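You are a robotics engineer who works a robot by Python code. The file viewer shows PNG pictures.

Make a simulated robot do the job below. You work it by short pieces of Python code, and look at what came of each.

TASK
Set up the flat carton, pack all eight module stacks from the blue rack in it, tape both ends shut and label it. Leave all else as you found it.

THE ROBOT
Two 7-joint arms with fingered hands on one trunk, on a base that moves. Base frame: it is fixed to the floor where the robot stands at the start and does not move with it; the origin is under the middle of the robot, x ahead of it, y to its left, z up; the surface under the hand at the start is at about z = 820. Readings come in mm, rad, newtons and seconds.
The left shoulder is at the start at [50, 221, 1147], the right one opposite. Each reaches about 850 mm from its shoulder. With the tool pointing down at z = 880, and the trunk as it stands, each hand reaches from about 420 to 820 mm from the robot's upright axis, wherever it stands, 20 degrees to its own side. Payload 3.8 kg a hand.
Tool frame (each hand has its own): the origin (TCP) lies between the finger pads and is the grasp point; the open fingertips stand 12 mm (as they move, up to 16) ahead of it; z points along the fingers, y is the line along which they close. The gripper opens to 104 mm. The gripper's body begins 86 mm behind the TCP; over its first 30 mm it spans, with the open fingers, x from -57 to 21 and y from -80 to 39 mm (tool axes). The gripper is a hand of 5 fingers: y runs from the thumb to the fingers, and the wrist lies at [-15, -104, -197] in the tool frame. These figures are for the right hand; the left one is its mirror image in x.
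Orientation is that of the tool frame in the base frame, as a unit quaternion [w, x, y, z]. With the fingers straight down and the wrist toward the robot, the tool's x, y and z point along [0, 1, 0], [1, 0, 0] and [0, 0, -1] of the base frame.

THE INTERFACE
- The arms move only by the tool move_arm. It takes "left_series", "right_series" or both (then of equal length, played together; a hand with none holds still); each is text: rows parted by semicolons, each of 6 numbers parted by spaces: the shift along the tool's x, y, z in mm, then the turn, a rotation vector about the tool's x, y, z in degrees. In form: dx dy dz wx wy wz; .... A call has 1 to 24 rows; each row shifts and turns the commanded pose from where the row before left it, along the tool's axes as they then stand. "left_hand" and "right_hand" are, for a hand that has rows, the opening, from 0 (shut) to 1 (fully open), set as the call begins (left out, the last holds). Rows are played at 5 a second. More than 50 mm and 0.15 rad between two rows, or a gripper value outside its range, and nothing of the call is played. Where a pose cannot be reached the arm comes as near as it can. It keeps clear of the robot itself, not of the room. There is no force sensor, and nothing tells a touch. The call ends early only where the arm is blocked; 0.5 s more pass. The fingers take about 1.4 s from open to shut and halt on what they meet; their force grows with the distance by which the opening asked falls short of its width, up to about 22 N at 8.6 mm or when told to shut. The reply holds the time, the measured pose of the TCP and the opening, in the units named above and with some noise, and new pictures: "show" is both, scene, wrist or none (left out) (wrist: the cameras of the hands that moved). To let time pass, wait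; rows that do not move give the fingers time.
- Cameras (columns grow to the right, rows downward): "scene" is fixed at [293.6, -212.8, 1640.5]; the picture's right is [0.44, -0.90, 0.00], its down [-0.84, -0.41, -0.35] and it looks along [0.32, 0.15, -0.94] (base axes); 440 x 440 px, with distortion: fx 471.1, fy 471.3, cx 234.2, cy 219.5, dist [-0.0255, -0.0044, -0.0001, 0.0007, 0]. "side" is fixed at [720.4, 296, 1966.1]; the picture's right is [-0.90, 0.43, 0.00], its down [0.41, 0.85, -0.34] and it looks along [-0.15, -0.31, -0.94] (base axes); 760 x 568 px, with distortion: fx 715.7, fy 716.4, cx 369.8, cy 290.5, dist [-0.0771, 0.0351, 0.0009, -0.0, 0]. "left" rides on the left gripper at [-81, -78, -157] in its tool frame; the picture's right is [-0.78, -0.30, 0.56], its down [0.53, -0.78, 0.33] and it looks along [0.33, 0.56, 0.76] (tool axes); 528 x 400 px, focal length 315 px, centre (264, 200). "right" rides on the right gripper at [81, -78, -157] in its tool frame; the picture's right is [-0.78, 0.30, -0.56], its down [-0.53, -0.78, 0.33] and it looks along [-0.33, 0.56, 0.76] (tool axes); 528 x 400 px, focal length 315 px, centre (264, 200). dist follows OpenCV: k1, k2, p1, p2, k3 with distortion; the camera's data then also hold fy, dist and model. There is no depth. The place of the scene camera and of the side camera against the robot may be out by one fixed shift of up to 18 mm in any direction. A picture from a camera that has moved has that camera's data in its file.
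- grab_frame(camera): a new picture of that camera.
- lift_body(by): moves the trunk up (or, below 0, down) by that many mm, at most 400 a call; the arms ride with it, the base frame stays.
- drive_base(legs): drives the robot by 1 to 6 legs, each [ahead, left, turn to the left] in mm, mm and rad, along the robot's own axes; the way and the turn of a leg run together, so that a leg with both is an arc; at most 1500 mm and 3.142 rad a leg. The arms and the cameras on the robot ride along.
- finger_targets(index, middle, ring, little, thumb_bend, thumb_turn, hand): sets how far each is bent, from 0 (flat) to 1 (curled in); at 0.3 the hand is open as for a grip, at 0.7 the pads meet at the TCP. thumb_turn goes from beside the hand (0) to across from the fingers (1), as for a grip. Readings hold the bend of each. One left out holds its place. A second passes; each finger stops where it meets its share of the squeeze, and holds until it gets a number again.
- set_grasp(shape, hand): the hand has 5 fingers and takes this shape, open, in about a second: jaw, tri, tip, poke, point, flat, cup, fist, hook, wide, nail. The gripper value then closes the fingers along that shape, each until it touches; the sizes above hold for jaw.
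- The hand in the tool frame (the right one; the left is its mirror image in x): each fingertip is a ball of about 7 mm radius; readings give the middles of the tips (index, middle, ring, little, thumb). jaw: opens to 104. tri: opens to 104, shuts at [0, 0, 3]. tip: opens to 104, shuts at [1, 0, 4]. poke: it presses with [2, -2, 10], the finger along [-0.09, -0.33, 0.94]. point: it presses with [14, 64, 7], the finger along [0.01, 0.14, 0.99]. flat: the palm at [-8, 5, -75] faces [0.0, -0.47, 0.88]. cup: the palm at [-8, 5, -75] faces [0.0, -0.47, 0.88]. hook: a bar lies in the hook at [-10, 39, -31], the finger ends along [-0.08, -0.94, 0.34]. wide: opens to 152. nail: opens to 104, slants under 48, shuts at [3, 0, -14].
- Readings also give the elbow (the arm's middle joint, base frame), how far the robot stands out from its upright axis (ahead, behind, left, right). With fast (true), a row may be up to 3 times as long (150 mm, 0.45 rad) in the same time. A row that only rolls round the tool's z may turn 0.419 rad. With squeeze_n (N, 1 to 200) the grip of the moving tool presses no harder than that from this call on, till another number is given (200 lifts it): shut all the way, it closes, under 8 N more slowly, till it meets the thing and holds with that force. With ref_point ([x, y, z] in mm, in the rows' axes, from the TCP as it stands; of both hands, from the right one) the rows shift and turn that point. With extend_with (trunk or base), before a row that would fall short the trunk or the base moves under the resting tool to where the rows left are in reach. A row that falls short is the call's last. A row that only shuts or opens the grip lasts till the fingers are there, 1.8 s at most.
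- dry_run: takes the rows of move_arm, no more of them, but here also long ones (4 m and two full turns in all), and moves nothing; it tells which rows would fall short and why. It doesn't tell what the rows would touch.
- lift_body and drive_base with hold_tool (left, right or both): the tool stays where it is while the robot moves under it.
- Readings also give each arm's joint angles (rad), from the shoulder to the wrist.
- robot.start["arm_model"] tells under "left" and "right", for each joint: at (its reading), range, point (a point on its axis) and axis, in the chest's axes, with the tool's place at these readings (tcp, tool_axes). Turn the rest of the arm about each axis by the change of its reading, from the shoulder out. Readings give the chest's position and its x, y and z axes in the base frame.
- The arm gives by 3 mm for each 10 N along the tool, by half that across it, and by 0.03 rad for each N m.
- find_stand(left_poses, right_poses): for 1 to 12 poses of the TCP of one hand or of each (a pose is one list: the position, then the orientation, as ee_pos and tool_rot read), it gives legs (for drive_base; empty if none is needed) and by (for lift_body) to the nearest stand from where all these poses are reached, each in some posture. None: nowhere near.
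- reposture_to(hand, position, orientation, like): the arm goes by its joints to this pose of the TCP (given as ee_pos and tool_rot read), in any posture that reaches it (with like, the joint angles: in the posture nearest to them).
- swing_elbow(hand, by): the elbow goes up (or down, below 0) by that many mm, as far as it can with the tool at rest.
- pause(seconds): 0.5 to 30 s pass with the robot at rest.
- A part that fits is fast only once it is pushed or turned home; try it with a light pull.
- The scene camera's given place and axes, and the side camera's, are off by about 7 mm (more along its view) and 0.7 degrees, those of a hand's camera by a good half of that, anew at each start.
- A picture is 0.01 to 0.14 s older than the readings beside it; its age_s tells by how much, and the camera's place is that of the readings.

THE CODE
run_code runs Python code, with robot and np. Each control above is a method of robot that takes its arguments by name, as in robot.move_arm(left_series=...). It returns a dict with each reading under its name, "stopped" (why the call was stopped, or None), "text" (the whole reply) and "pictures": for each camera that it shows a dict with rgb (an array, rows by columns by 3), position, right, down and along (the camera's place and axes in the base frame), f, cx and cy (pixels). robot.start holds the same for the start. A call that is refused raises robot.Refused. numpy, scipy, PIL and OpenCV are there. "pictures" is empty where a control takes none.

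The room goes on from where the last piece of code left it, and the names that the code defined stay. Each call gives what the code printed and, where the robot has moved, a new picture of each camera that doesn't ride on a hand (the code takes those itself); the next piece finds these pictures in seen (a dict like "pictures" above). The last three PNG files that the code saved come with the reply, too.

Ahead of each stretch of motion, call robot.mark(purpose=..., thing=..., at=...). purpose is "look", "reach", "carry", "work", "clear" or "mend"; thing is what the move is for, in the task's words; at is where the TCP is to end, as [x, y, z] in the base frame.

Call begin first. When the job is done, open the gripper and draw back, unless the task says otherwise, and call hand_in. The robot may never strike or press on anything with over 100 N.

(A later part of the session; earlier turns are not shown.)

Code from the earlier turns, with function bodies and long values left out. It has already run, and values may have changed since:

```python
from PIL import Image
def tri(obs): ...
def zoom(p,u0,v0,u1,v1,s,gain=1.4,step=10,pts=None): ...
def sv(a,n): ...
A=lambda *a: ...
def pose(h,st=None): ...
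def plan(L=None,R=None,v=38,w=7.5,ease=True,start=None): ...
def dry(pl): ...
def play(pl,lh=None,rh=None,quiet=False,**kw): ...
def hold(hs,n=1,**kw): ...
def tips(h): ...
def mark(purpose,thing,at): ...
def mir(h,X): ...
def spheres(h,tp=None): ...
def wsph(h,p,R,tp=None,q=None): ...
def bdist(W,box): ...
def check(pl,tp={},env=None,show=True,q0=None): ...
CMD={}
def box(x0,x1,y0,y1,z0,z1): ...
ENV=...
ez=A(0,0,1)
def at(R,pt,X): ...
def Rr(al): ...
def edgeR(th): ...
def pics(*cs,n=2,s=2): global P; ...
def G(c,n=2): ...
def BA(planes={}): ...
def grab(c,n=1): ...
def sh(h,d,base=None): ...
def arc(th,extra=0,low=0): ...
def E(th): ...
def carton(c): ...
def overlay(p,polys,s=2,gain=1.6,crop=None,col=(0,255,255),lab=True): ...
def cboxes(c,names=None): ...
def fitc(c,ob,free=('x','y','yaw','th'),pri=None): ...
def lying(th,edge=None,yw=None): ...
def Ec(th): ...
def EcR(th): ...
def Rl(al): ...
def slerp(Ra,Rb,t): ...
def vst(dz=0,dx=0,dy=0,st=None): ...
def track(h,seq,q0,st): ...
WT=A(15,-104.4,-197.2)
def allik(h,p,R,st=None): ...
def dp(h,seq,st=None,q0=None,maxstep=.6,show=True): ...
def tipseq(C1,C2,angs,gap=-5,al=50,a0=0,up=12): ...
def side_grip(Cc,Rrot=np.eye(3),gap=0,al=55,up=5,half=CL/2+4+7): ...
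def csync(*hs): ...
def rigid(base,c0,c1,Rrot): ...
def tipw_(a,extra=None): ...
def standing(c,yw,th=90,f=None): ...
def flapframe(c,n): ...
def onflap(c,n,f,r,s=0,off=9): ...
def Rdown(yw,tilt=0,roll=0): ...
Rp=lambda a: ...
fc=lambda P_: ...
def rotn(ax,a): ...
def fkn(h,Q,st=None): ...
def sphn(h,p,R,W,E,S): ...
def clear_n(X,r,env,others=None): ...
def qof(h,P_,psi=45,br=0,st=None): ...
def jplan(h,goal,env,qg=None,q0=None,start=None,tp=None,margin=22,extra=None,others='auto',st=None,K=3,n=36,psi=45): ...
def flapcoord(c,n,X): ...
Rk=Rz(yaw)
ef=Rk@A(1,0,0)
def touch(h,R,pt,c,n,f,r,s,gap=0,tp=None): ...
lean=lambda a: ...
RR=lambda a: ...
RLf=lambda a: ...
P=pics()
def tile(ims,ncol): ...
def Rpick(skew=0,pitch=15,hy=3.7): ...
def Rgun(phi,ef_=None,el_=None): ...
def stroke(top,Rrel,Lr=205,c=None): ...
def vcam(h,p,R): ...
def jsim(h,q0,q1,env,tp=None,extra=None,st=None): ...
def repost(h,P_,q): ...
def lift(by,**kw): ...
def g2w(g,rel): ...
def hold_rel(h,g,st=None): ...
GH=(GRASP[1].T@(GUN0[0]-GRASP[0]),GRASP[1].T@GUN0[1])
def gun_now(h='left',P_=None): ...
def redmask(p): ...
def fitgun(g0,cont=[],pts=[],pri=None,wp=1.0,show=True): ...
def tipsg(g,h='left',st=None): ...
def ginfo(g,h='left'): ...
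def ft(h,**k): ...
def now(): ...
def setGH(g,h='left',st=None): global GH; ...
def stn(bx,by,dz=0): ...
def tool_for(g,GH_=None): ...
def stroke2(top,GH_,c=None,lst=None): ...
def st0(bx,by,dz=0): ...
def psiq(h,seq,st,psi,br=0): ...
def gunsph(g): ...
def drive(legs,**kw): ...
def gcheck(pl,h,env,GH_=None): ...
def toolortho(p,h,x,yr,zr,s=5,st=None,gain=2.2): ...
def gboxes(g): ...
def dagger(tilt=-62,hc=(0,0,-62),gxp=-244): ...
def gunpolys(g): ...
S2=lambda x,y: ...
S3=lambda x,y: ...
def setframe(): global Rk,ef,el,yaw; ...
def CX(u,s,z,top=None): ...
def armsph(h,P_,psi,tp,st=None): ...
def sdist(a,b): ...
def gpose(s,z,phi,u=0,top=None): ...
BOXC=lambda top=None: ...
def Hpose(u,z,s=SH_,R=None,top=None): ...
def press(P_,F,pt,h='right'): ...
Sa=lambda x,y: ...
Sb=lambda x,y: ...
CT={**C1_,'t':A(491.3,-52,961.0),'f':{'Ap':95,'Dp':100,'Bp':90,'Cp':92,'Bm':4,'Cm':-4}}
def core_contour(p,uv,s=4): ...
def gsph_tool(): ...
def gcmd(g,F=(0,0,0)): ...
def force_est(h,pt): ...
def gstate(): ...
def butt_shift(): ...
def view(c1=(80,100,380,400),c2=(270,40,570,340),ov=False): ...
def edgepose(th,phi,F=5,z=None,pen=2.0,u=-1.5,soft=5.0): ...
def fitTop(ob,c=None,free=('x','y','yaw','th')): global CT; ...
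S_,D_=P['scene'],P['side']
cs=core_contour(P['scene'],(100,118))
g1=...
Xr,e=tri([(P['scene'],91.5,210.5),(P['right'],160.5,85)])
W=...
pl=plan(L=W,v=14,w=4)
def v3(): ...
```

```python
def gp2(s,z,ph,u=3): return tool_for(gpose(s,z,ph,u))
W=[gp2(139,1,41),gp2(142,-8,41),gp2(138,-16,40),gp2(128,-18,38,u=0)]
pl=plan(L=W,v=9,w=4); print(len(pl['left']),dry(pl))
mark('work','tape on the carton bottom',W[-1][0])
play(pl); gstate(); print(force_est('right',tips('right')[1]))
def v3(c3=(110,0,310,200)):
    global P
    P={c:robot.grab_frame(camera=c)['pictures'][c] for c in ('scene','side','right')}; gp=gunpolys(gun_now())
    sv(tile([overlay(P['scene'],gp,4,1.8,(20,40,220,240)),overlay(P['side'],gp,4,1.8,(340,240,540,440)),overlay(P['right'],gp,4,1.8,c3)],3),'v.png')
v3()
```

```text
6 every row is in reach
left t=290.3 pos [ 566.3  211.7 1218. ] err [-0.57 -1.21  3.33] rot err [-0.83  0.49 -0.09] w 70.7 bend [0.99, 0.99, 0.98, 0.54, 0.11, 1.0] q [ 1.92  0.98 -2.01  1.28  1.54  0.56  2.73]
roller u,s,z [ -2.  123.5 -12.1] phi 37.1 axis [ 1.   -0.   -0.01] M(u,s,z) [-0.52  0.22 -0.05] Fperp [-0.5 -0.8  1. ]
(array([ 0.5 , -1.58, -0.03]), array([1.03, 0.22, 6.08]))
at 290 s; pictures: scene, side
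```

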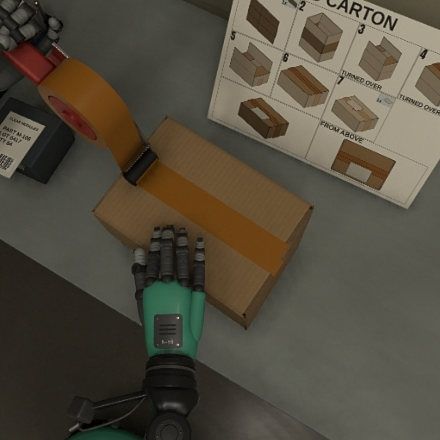

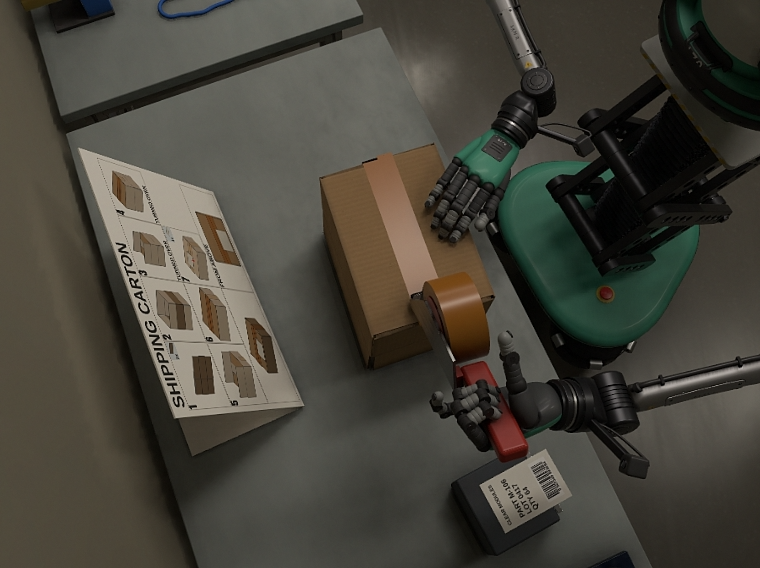

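View /workdir/runs/start0/v.png

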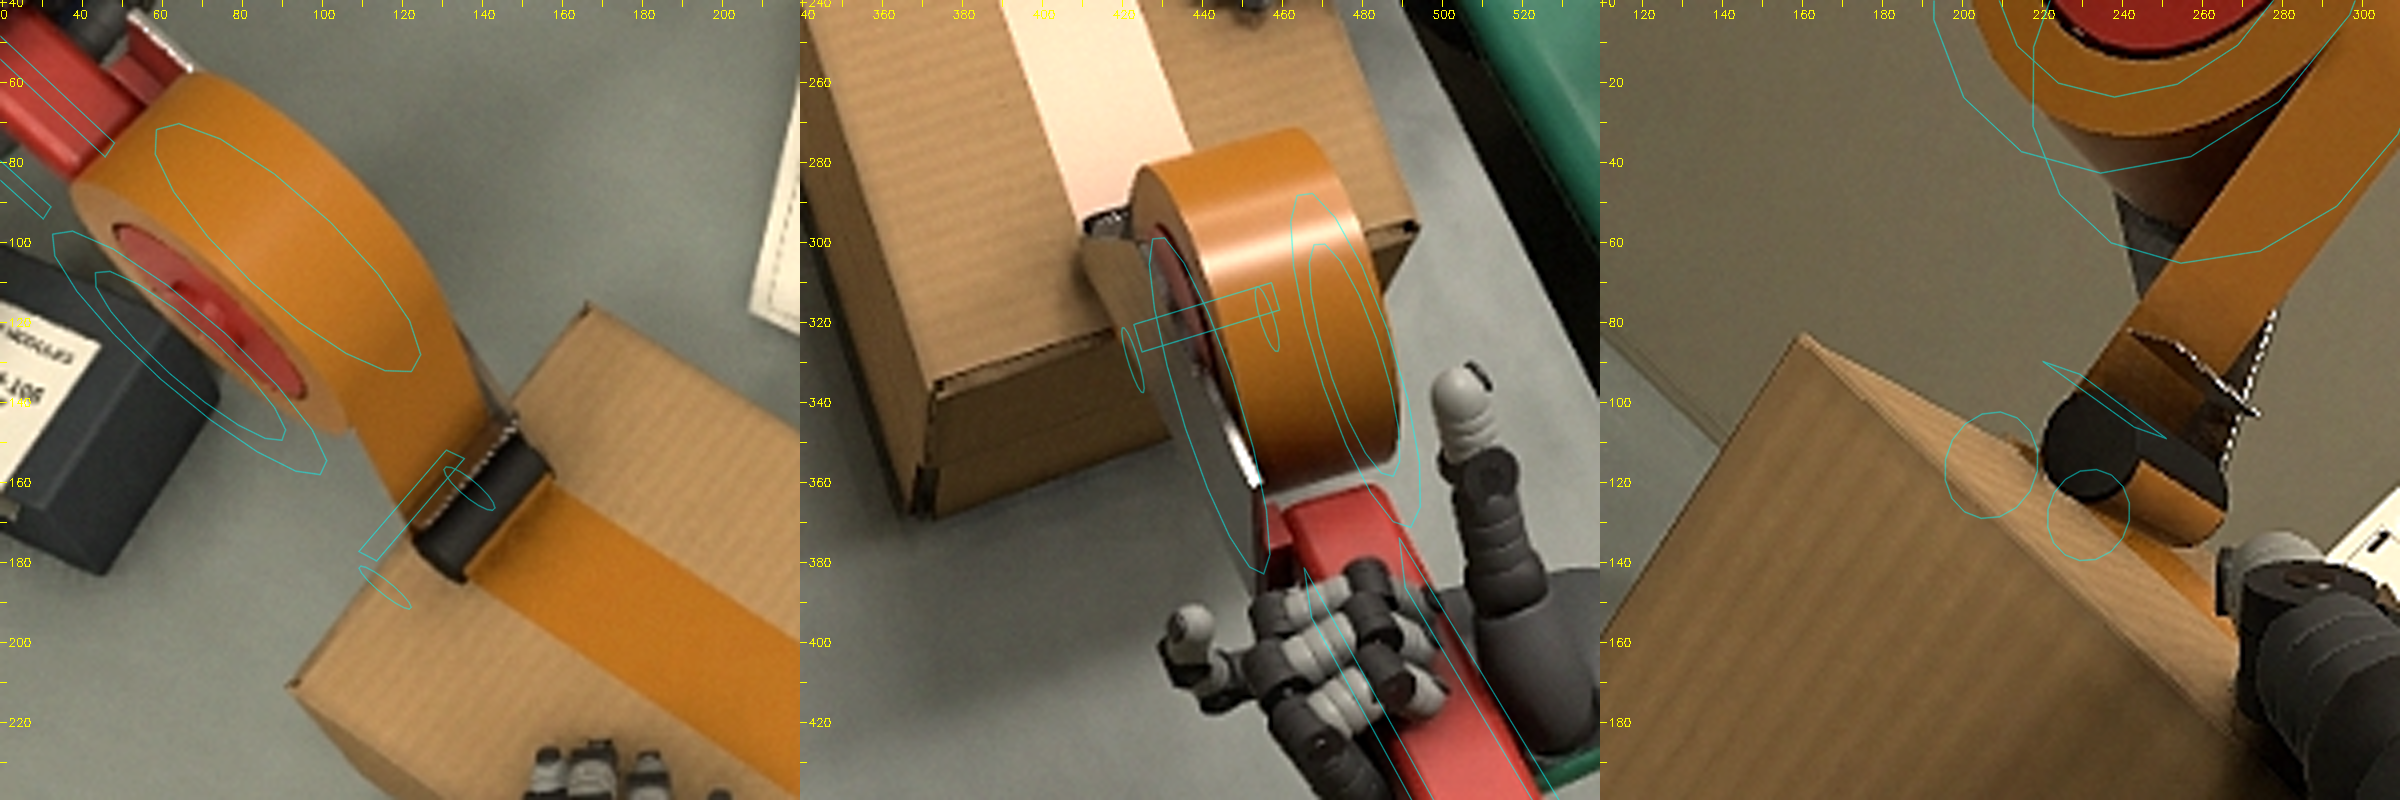

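```python
W=[gp2(146,-2,41),gp2(156,-5,41),gp2(151,-14,41),gp2(138,-19,40),gp2(128,-20,38,u=1)]
pl=plan(L=W,v=11,w=4); print(len(pl['left']),dry(pl))
mark('mend','tape on the carton bottom',W[-1][0])
play(pl); gstate(); print(force_est('right',tips('right')[1]))
v3(); sv(np.array(Image.open('v.png')),'v2.png')
```

```text
7 every row is in reach
left t=292.3 pos [ 567.8  215.8 1213. ] err [-0.06  3.04  0.33] rot err [ 2.05 -0.36 -0.27] w 71.7 bend [0.98, 0.99, 0.98, 0.53, 0.0, 1.0] q [ 1.93  0.97 -2.04  1.25  1.49  0.58  2.75]
roller u,s,z [  0.1 139.1 -24.9] phi 40.1 axis [ 1.   -0.01  0.  ] M(u,s,z) [ 1.21 -0.04 -0.16] Fperp [-0.4  1.6 -3.1]
(array([ 0.45, -1.58,  0.27]), array([0.52, 1.18, 5.99]))
at 292 s; pictures: scene, side
```

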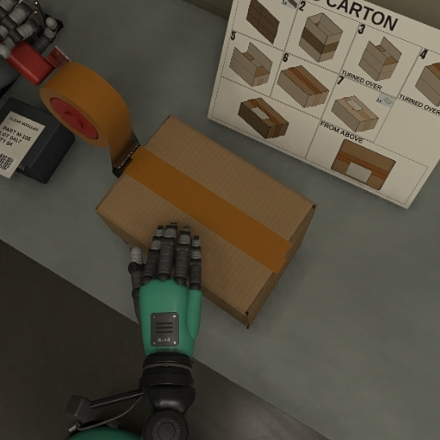

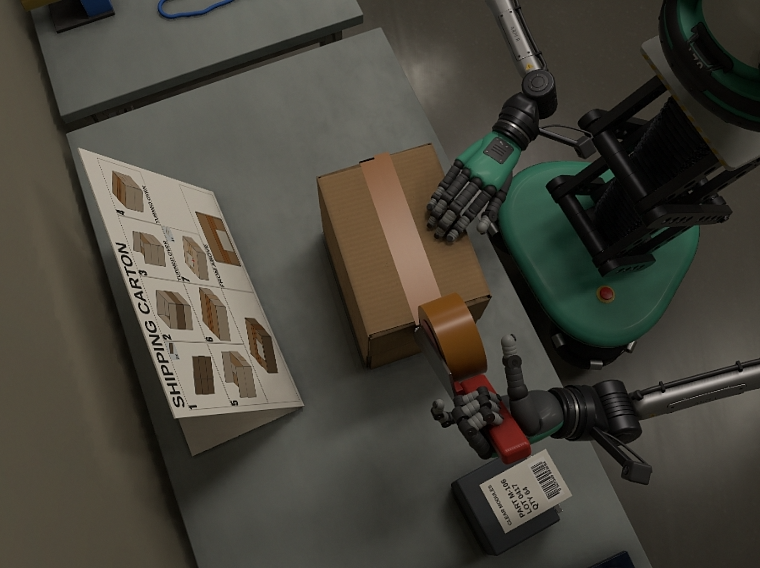

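View /workdir/runs/start0/v.png

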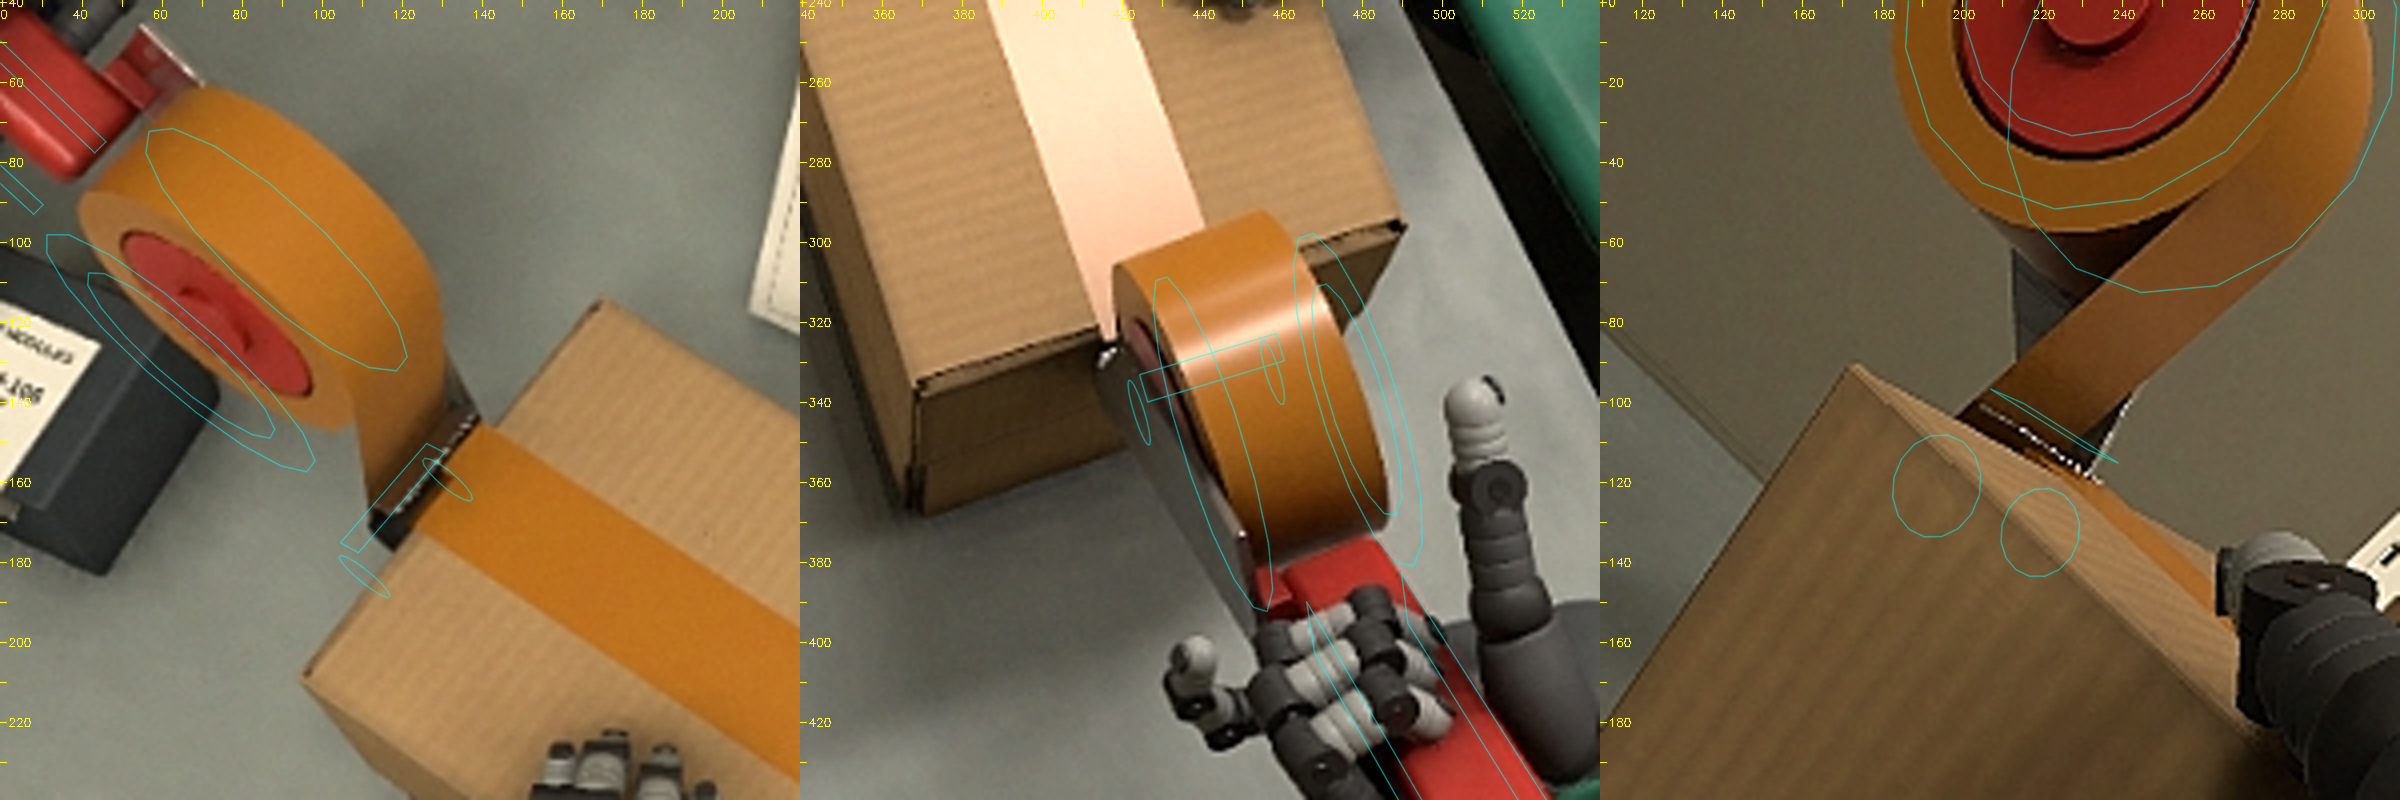

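```python
cs=core_contour(P['scene'],(62,110)); cr=core_contour(P['right'],(235,25)); cr=cr[cr[:,1]>3]
BN,BF=A(-13.4,25.1,26),A(-13.4,25.1,-24)
g1=fitgun(gun_now(),[(P['scene'],cs),(P['right'],cr[::2])],[(P['scene'],BN,118,167),(P['scene'],BF,137.5,144.5),(P['right'],BN,205,101),(P['right'],BF,232,118),(P['side'],BF,415,329)],wp=1.)
GHa=GH; setGH(g1); gstate(); ginfo(g1)
print('cmd',Rk.T@(gun_now(P_=CMD['left'])[0]-CX(0,0,0)))
p,R=pose('left'); print('wrist',Rk.T@(p+R@WT-CX(0,0,0)))
gp=gunpolys(gun_now())
sv(tile([overlay(P['scene'],gp,4,1.8,(20,40,220,240)),overlay(P['side'],gp,4,1.8,(340,240,540,440)),overlay(P['right'],gp,4,1.8,(110,0,310,200))],3),'w.png')
```

```text
gun fit cost 54.65 roller [523.4  95.5 985. ] turn (gun axes) [-2.3 -2.6 -1.3]
roller u,s,z [ 13.6 151.9 -31.5] phi 41.4 axis [ 1.   -0.01 -0.06] M(u,s,z) [ 1.21 -0.04 -0.16] Fperp [-0.3  1.6 -2.9]
handle front [ 73.  16. -64.] butt [-56.  17. -53.] gx [ 1.   -0.01 -0.09] gy [ 0.07 -0.46  0.89] gz [-0.05 -0.89 -0.46]
tips in gun frame [[-247.0, 43.0, 20.0], [-230.0, 44.0, 22.0], [-217.0, 45.0, 28.0], [-205.0, 53.0, -33.0], [-210.0, 113.0, 56.0]]
cmd [ 14.5  140.61 -27.13]
wrist [-147.3   338.33   91.29]
at 292 s; pictures: none, as the robot has not moved
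```

View /workdir/runs/start0/w.png

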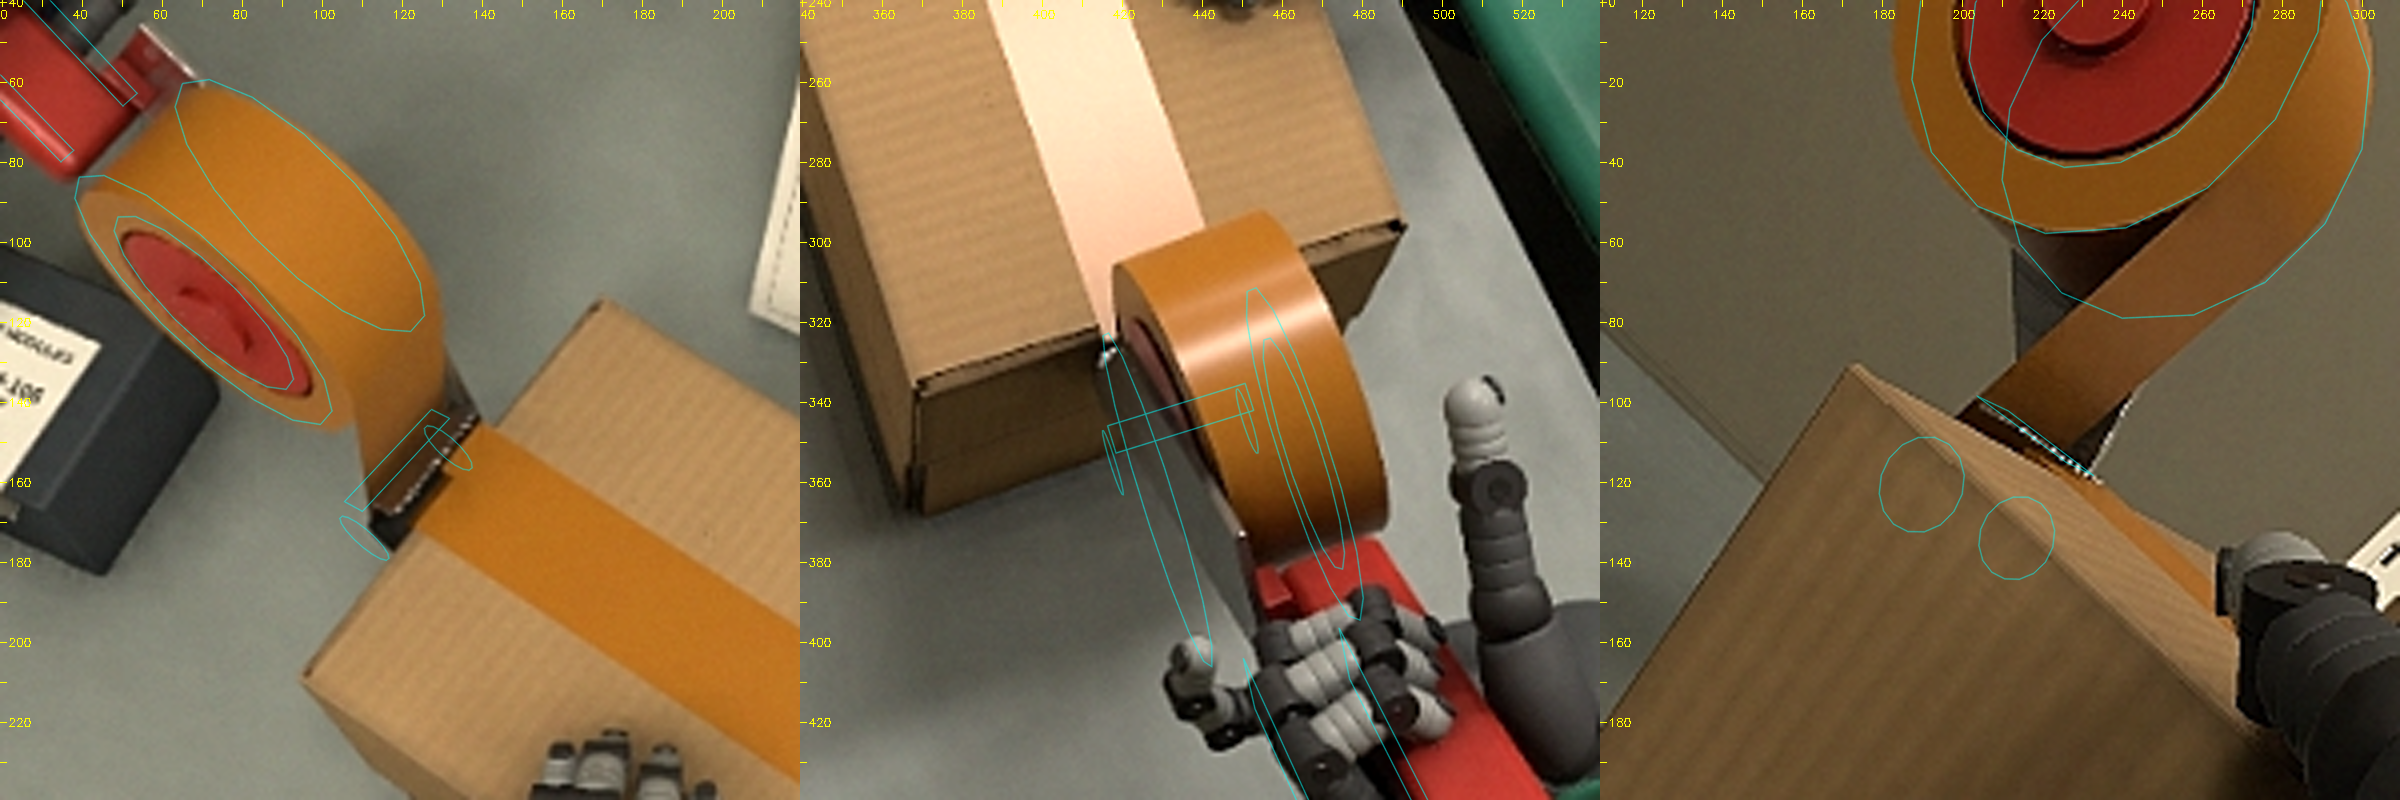

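```python
GH=GHa
Xa,e=tri([(P['scene'],137.5,144.5),(P['side'],415,329),(P['right'],232,118)]); print(Rk.T@(Xa-CX(0,0,0)),e)
Xa,e=tri([(P['scene'],118,167),(P['right'],205,101)]); print(Rk.T@(Xa-CX(0,0,0)),e)
g0=gun_now(); g0=(g0[0]+ef*12,g0[1])
g1=fitgun(g0,[(P['scene'],cs)],[(P['scene'],BN,118,167),(P['scene'],BF,137.5,144.5),(P['right'],BN,205,101),(P['right'],BF,232,118),(P['side'],BF,415,329),(P['right'],A(-106.7,58.3,24),234.5,3)],wp=1.)
setGH(g1); gstate(); ginfo(g1)
print('cmd',Rk.T@(gun_now(P_=CMD['left'])[0]-CX(0,0,0)))
gp=gunpolys(gun_now())
sv(tile([overlay(P['scene'],gp,4,1.8,(20,40,220,240)),overlay(P['side'],gp,4,1.8,(340,280,540,480)),overlay(P['right'],gp,4,1.8,(110,0,310,200))],3),'v.png')
```

```text
[ 34.93 132.54   0.13] [6.262455333639901, 9.256441683413714, 10.781294137036472]
[ -5.88 146.45  -8.03] [7.901329557489449, 7.901329557489536]
gun fit cost 35.15 roller [526.8  97.8 983.9] turn (gun axes) [-2.1 -0.3 -6. ]
roller u,s,z [ 16.7 154.8 -32.6] phi 46.1 axis [ 1.    0.02 -0.03] M(u,s,z) [ 1.21 -0.04 -0.16] Fperp [-0.3  1.6 -2.8]
handle front [ 75.   7. -56.] butt [-53.  -1. -39.] gx [ 0.99  0.06 -0.14] gy [ 0.15 -0.46  0.88] gz [-0.01 -0.89 -0.46]
tips in gun frame [[-249.0, 26.0, 12.0], [-232.0, 28.0, 16.0], [-220.0, 30.0, 22.0], [-206.0, 39.0, -38.0], [-220.0, 98.0, 50.0]]
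cmd [ 17.58 143.44 -28.29]
at 292 s; pictures: none, as the robot has not moved
```

View /workdir/runs/start0/v.png

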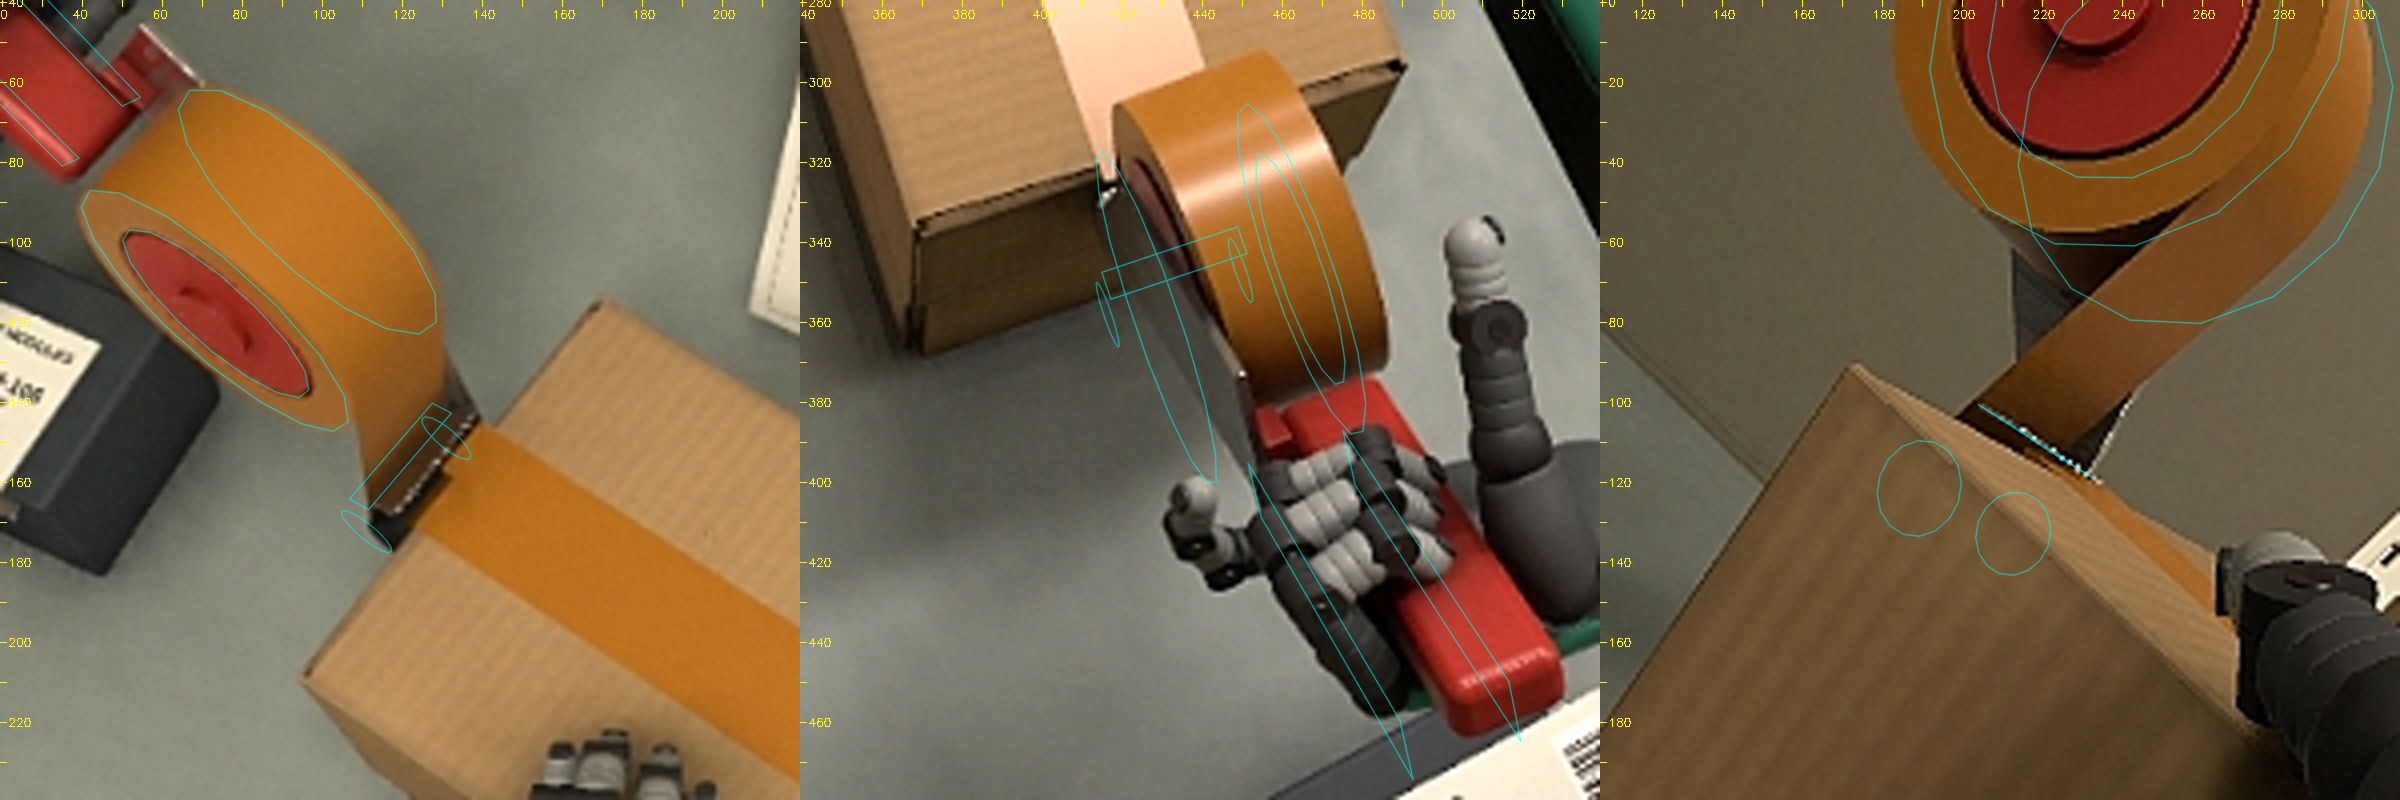

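```python
def v3(c1=(20,40,220,240),c2=(340,260,540,460),c3=(110,0,310,200),grabnew=True,name='v.png'):
    if grabnew: pics()
    gp=gunpolys(gun_now())
    sv(tile([overlay(P['scene'],gp,4,1.8,c1),overlay(P['side'],gp,4,1.8,c2),overlay(P['right'],gp,4,1.8,c3)],3),name)
pics(); GH=GHa
Xa,e=tri([(P['scene'],137.5,144.5),(P['side'],415,329),(P['right'],232,118)]); print(Rk.T@(Xa-CX(0,0,0)),e)
g0=gun_now(); cs=core_contour(P['scene'],(62,110)); cr=core_contour(P['right'],(235,25)); cr=cr[cr[:,1]>3]
g1=fitgun(g0,[(P['scene'],cs),(P['right'],cr[::2])],[(P['scene'],BN,118,167),(P['scene'],BF,137.5,144.5),(P['right'],BN,205,101),(P['right'],BF,232,118),(P['side'],BF,415,329)],wp=1.)
setGH(g1); gstate(); ginfo(g1)
print('cmd',Rk.T@(gun_now(P_=CMD['left'])[0]-CX(0,0,0)))
v3(grabnew=False)
```

```text
[ 29.91 139.98  -5.17] [2.1832809278060283, 2.0736988309667175, 1.785037309558355]
gun fit cost 12.04 roller [515.4  92.4 984.5] turn (gun axes) [-2.   1.3 -3.4]
roller u,s,z [  6.2 147.8 -32. ] phi 43.4 axis [ 1.    0.04 -0.01] M(u,s,z) [ 1.21 -0.04 -0.16] Fperp [-0.3  1.7 -3. ]
handle front [ 78.  -5. -66.] butt [-51. -13. -55.] gx [ 0.99  0.07 -0.08] gy [ 0.11 -0.46  0.88] gz [ 0.02 -0.89 -0.46]
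tips in gun frame [[-252.0, 32.0, -5.0], [-235.0, 34.0, -1.0], [-223.0, 35.0, 5.0], [-207.0, 43.0, -55.0], [-221.0, 104.0, 34.0]]
cmd [  7.09 136.43 -27.47]
at 292 s; pictures: none, as the robot has not moved
```

View /workdir/runs/start0/v.png

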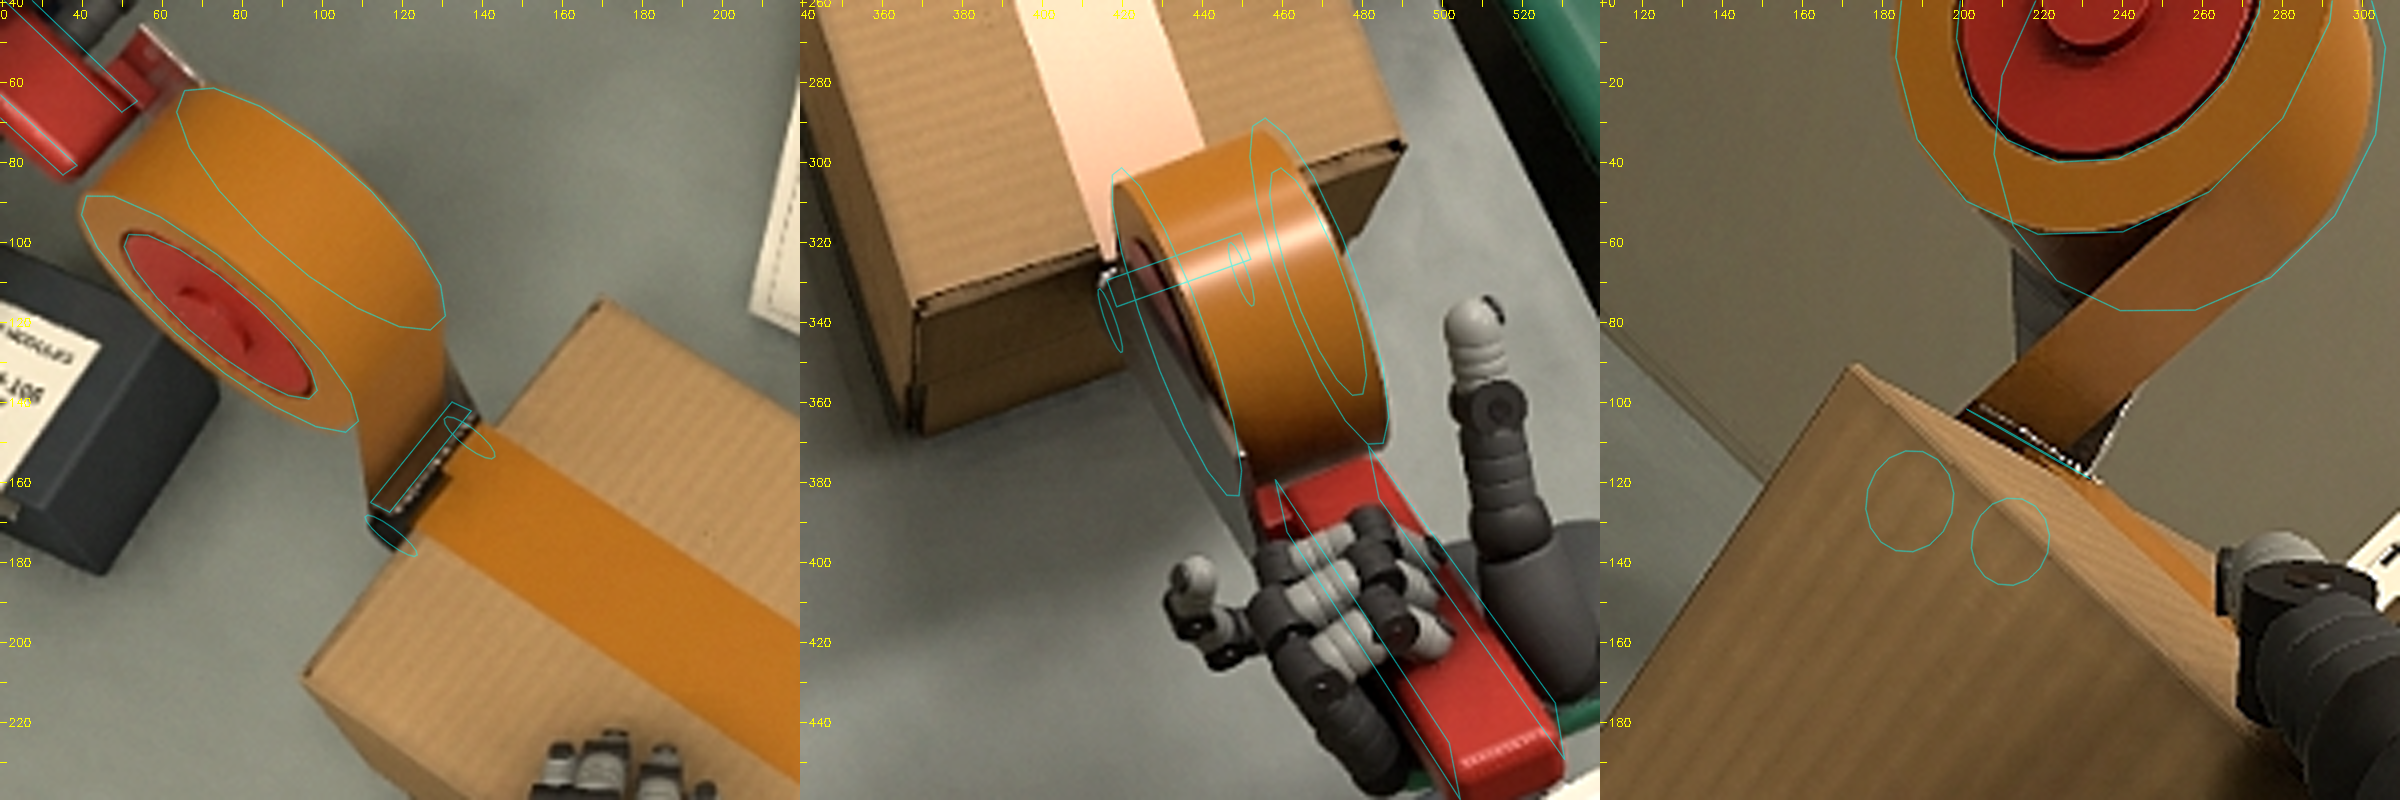

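```python
GHl=GH
def ga(s,z,ph,u=2): return tool_for(gpose(s,z,ph,u),GHa)
W=[(CMD['left'][0]-ez*9,CMD['left'][1]),ga(142,-46,47),ga(145,-58,60),ga(149,-65,73)]
pl=plan(L=W,v=9,w=4); print(len(pl['left']),dry(pl))
check(pl,env={**ENV,'carton':BOXC()})
mark('work','cut the tape',W[-1][0])
play(pl); GH=GHa; gstate(); print(force_est('right',tips('right')[1]))
v3((40,40,240,240),(340,240,540,440),(110,0,310,200))
```

```text
17 every row is in reach
left 17 rows, ik err 0.1 q [ 1.99  0.93 -1.96  1.45  1.54  0.28  2.1 ] {}
hand-hand 187 at row 16
left t=296.3 pos [ 547.4   85.2 1222. ] err [-2.92  0.71  9.46] rot err [ 2.39  0.03 -0.08] w 71.6 bend [0.99, 0.99, 0.98, 0.53, 0.02, 1.0] q [ 2.08  0.93 -2.03  1.45  1.48  0.26  2.18]
roller u,s,z [ -2.7 160.1 -54.9] phi 75.4 axis [ 1.   -0.   -0.01] M(u,s,z) [ 1.37  0.21 -0.05] Fperp [-0.7  3.8 -2.2]
(array([ 0.57, -1.5 , -0.15]), array([ 1.23, -0.13,  5.97]))
at 296 s; pictures: scene, side
```

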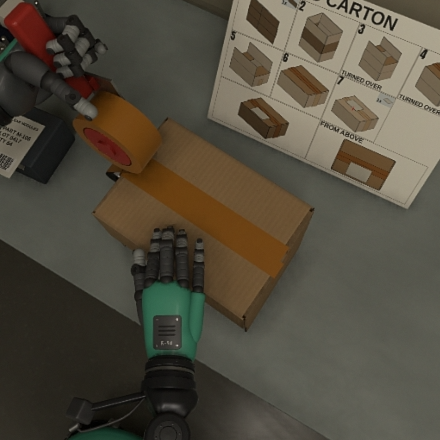

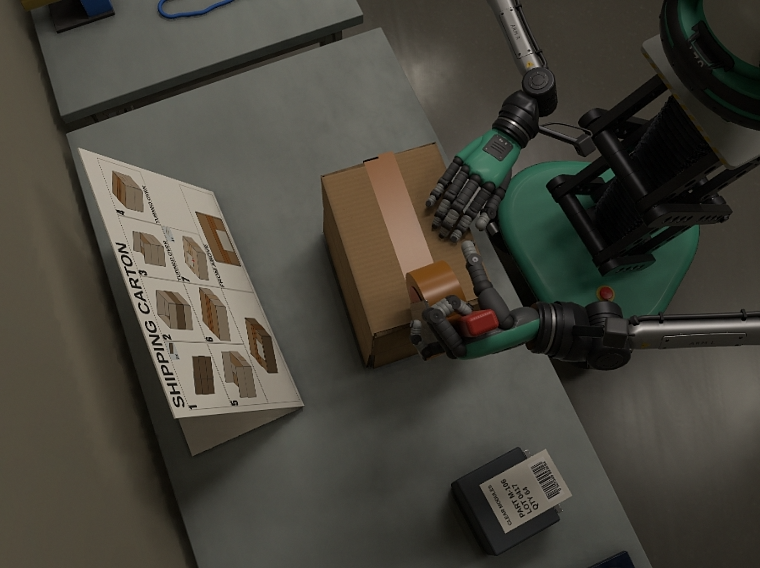

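View /workdir/runs/start0/v.png

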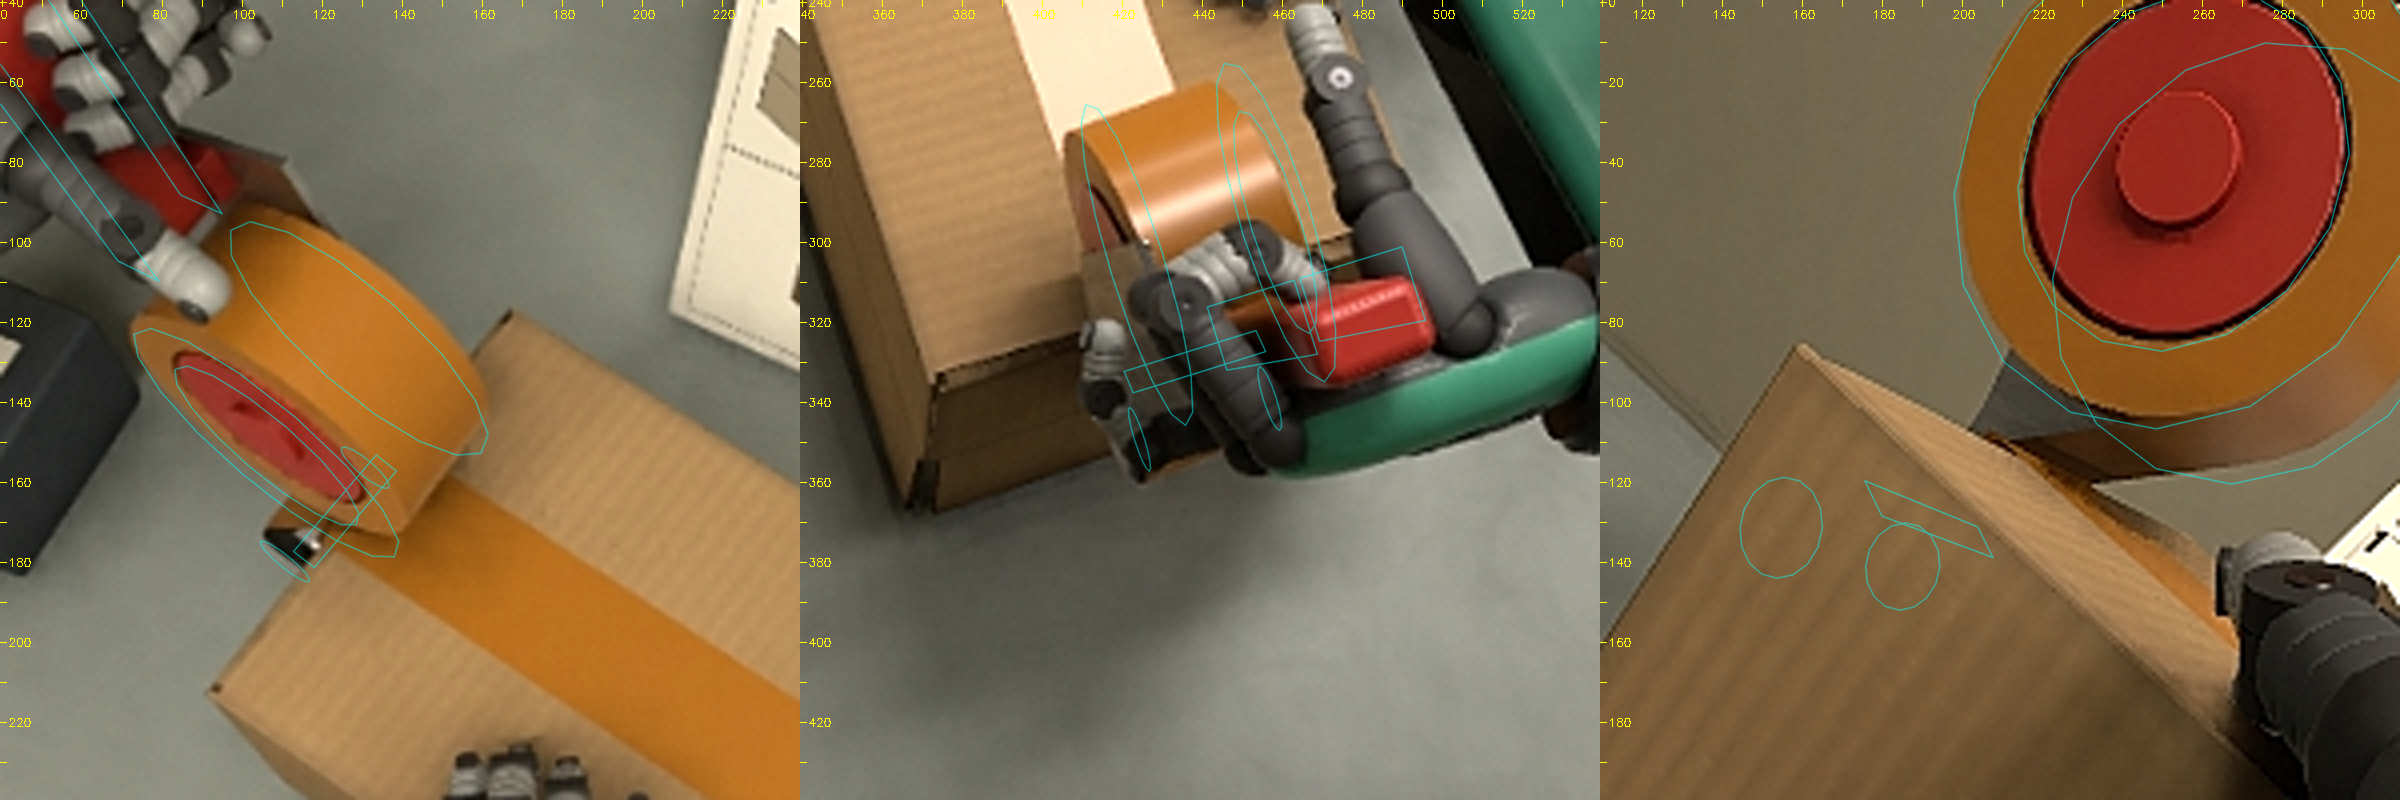

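```python
pics(n=4)
sv(tile([zoom(P['scene'],90,150,150,210,14,2.2),zoom(P['right'],180,85,260,145,11,2.4),zoom(P['side'],400,310,470,380,12,2.5)],3) if False else zoom(P['scene'],90,150,160,210,16,2.2),'v.png')
sv(zoom(P['right'],150,60,290,160,9,2.4),'w.png')
sv(zoom(P['side'],380,290,500,390,10,2.8),'x.png')
```

```text
at 296 s; pictures: v.png, w.png, x.png
```

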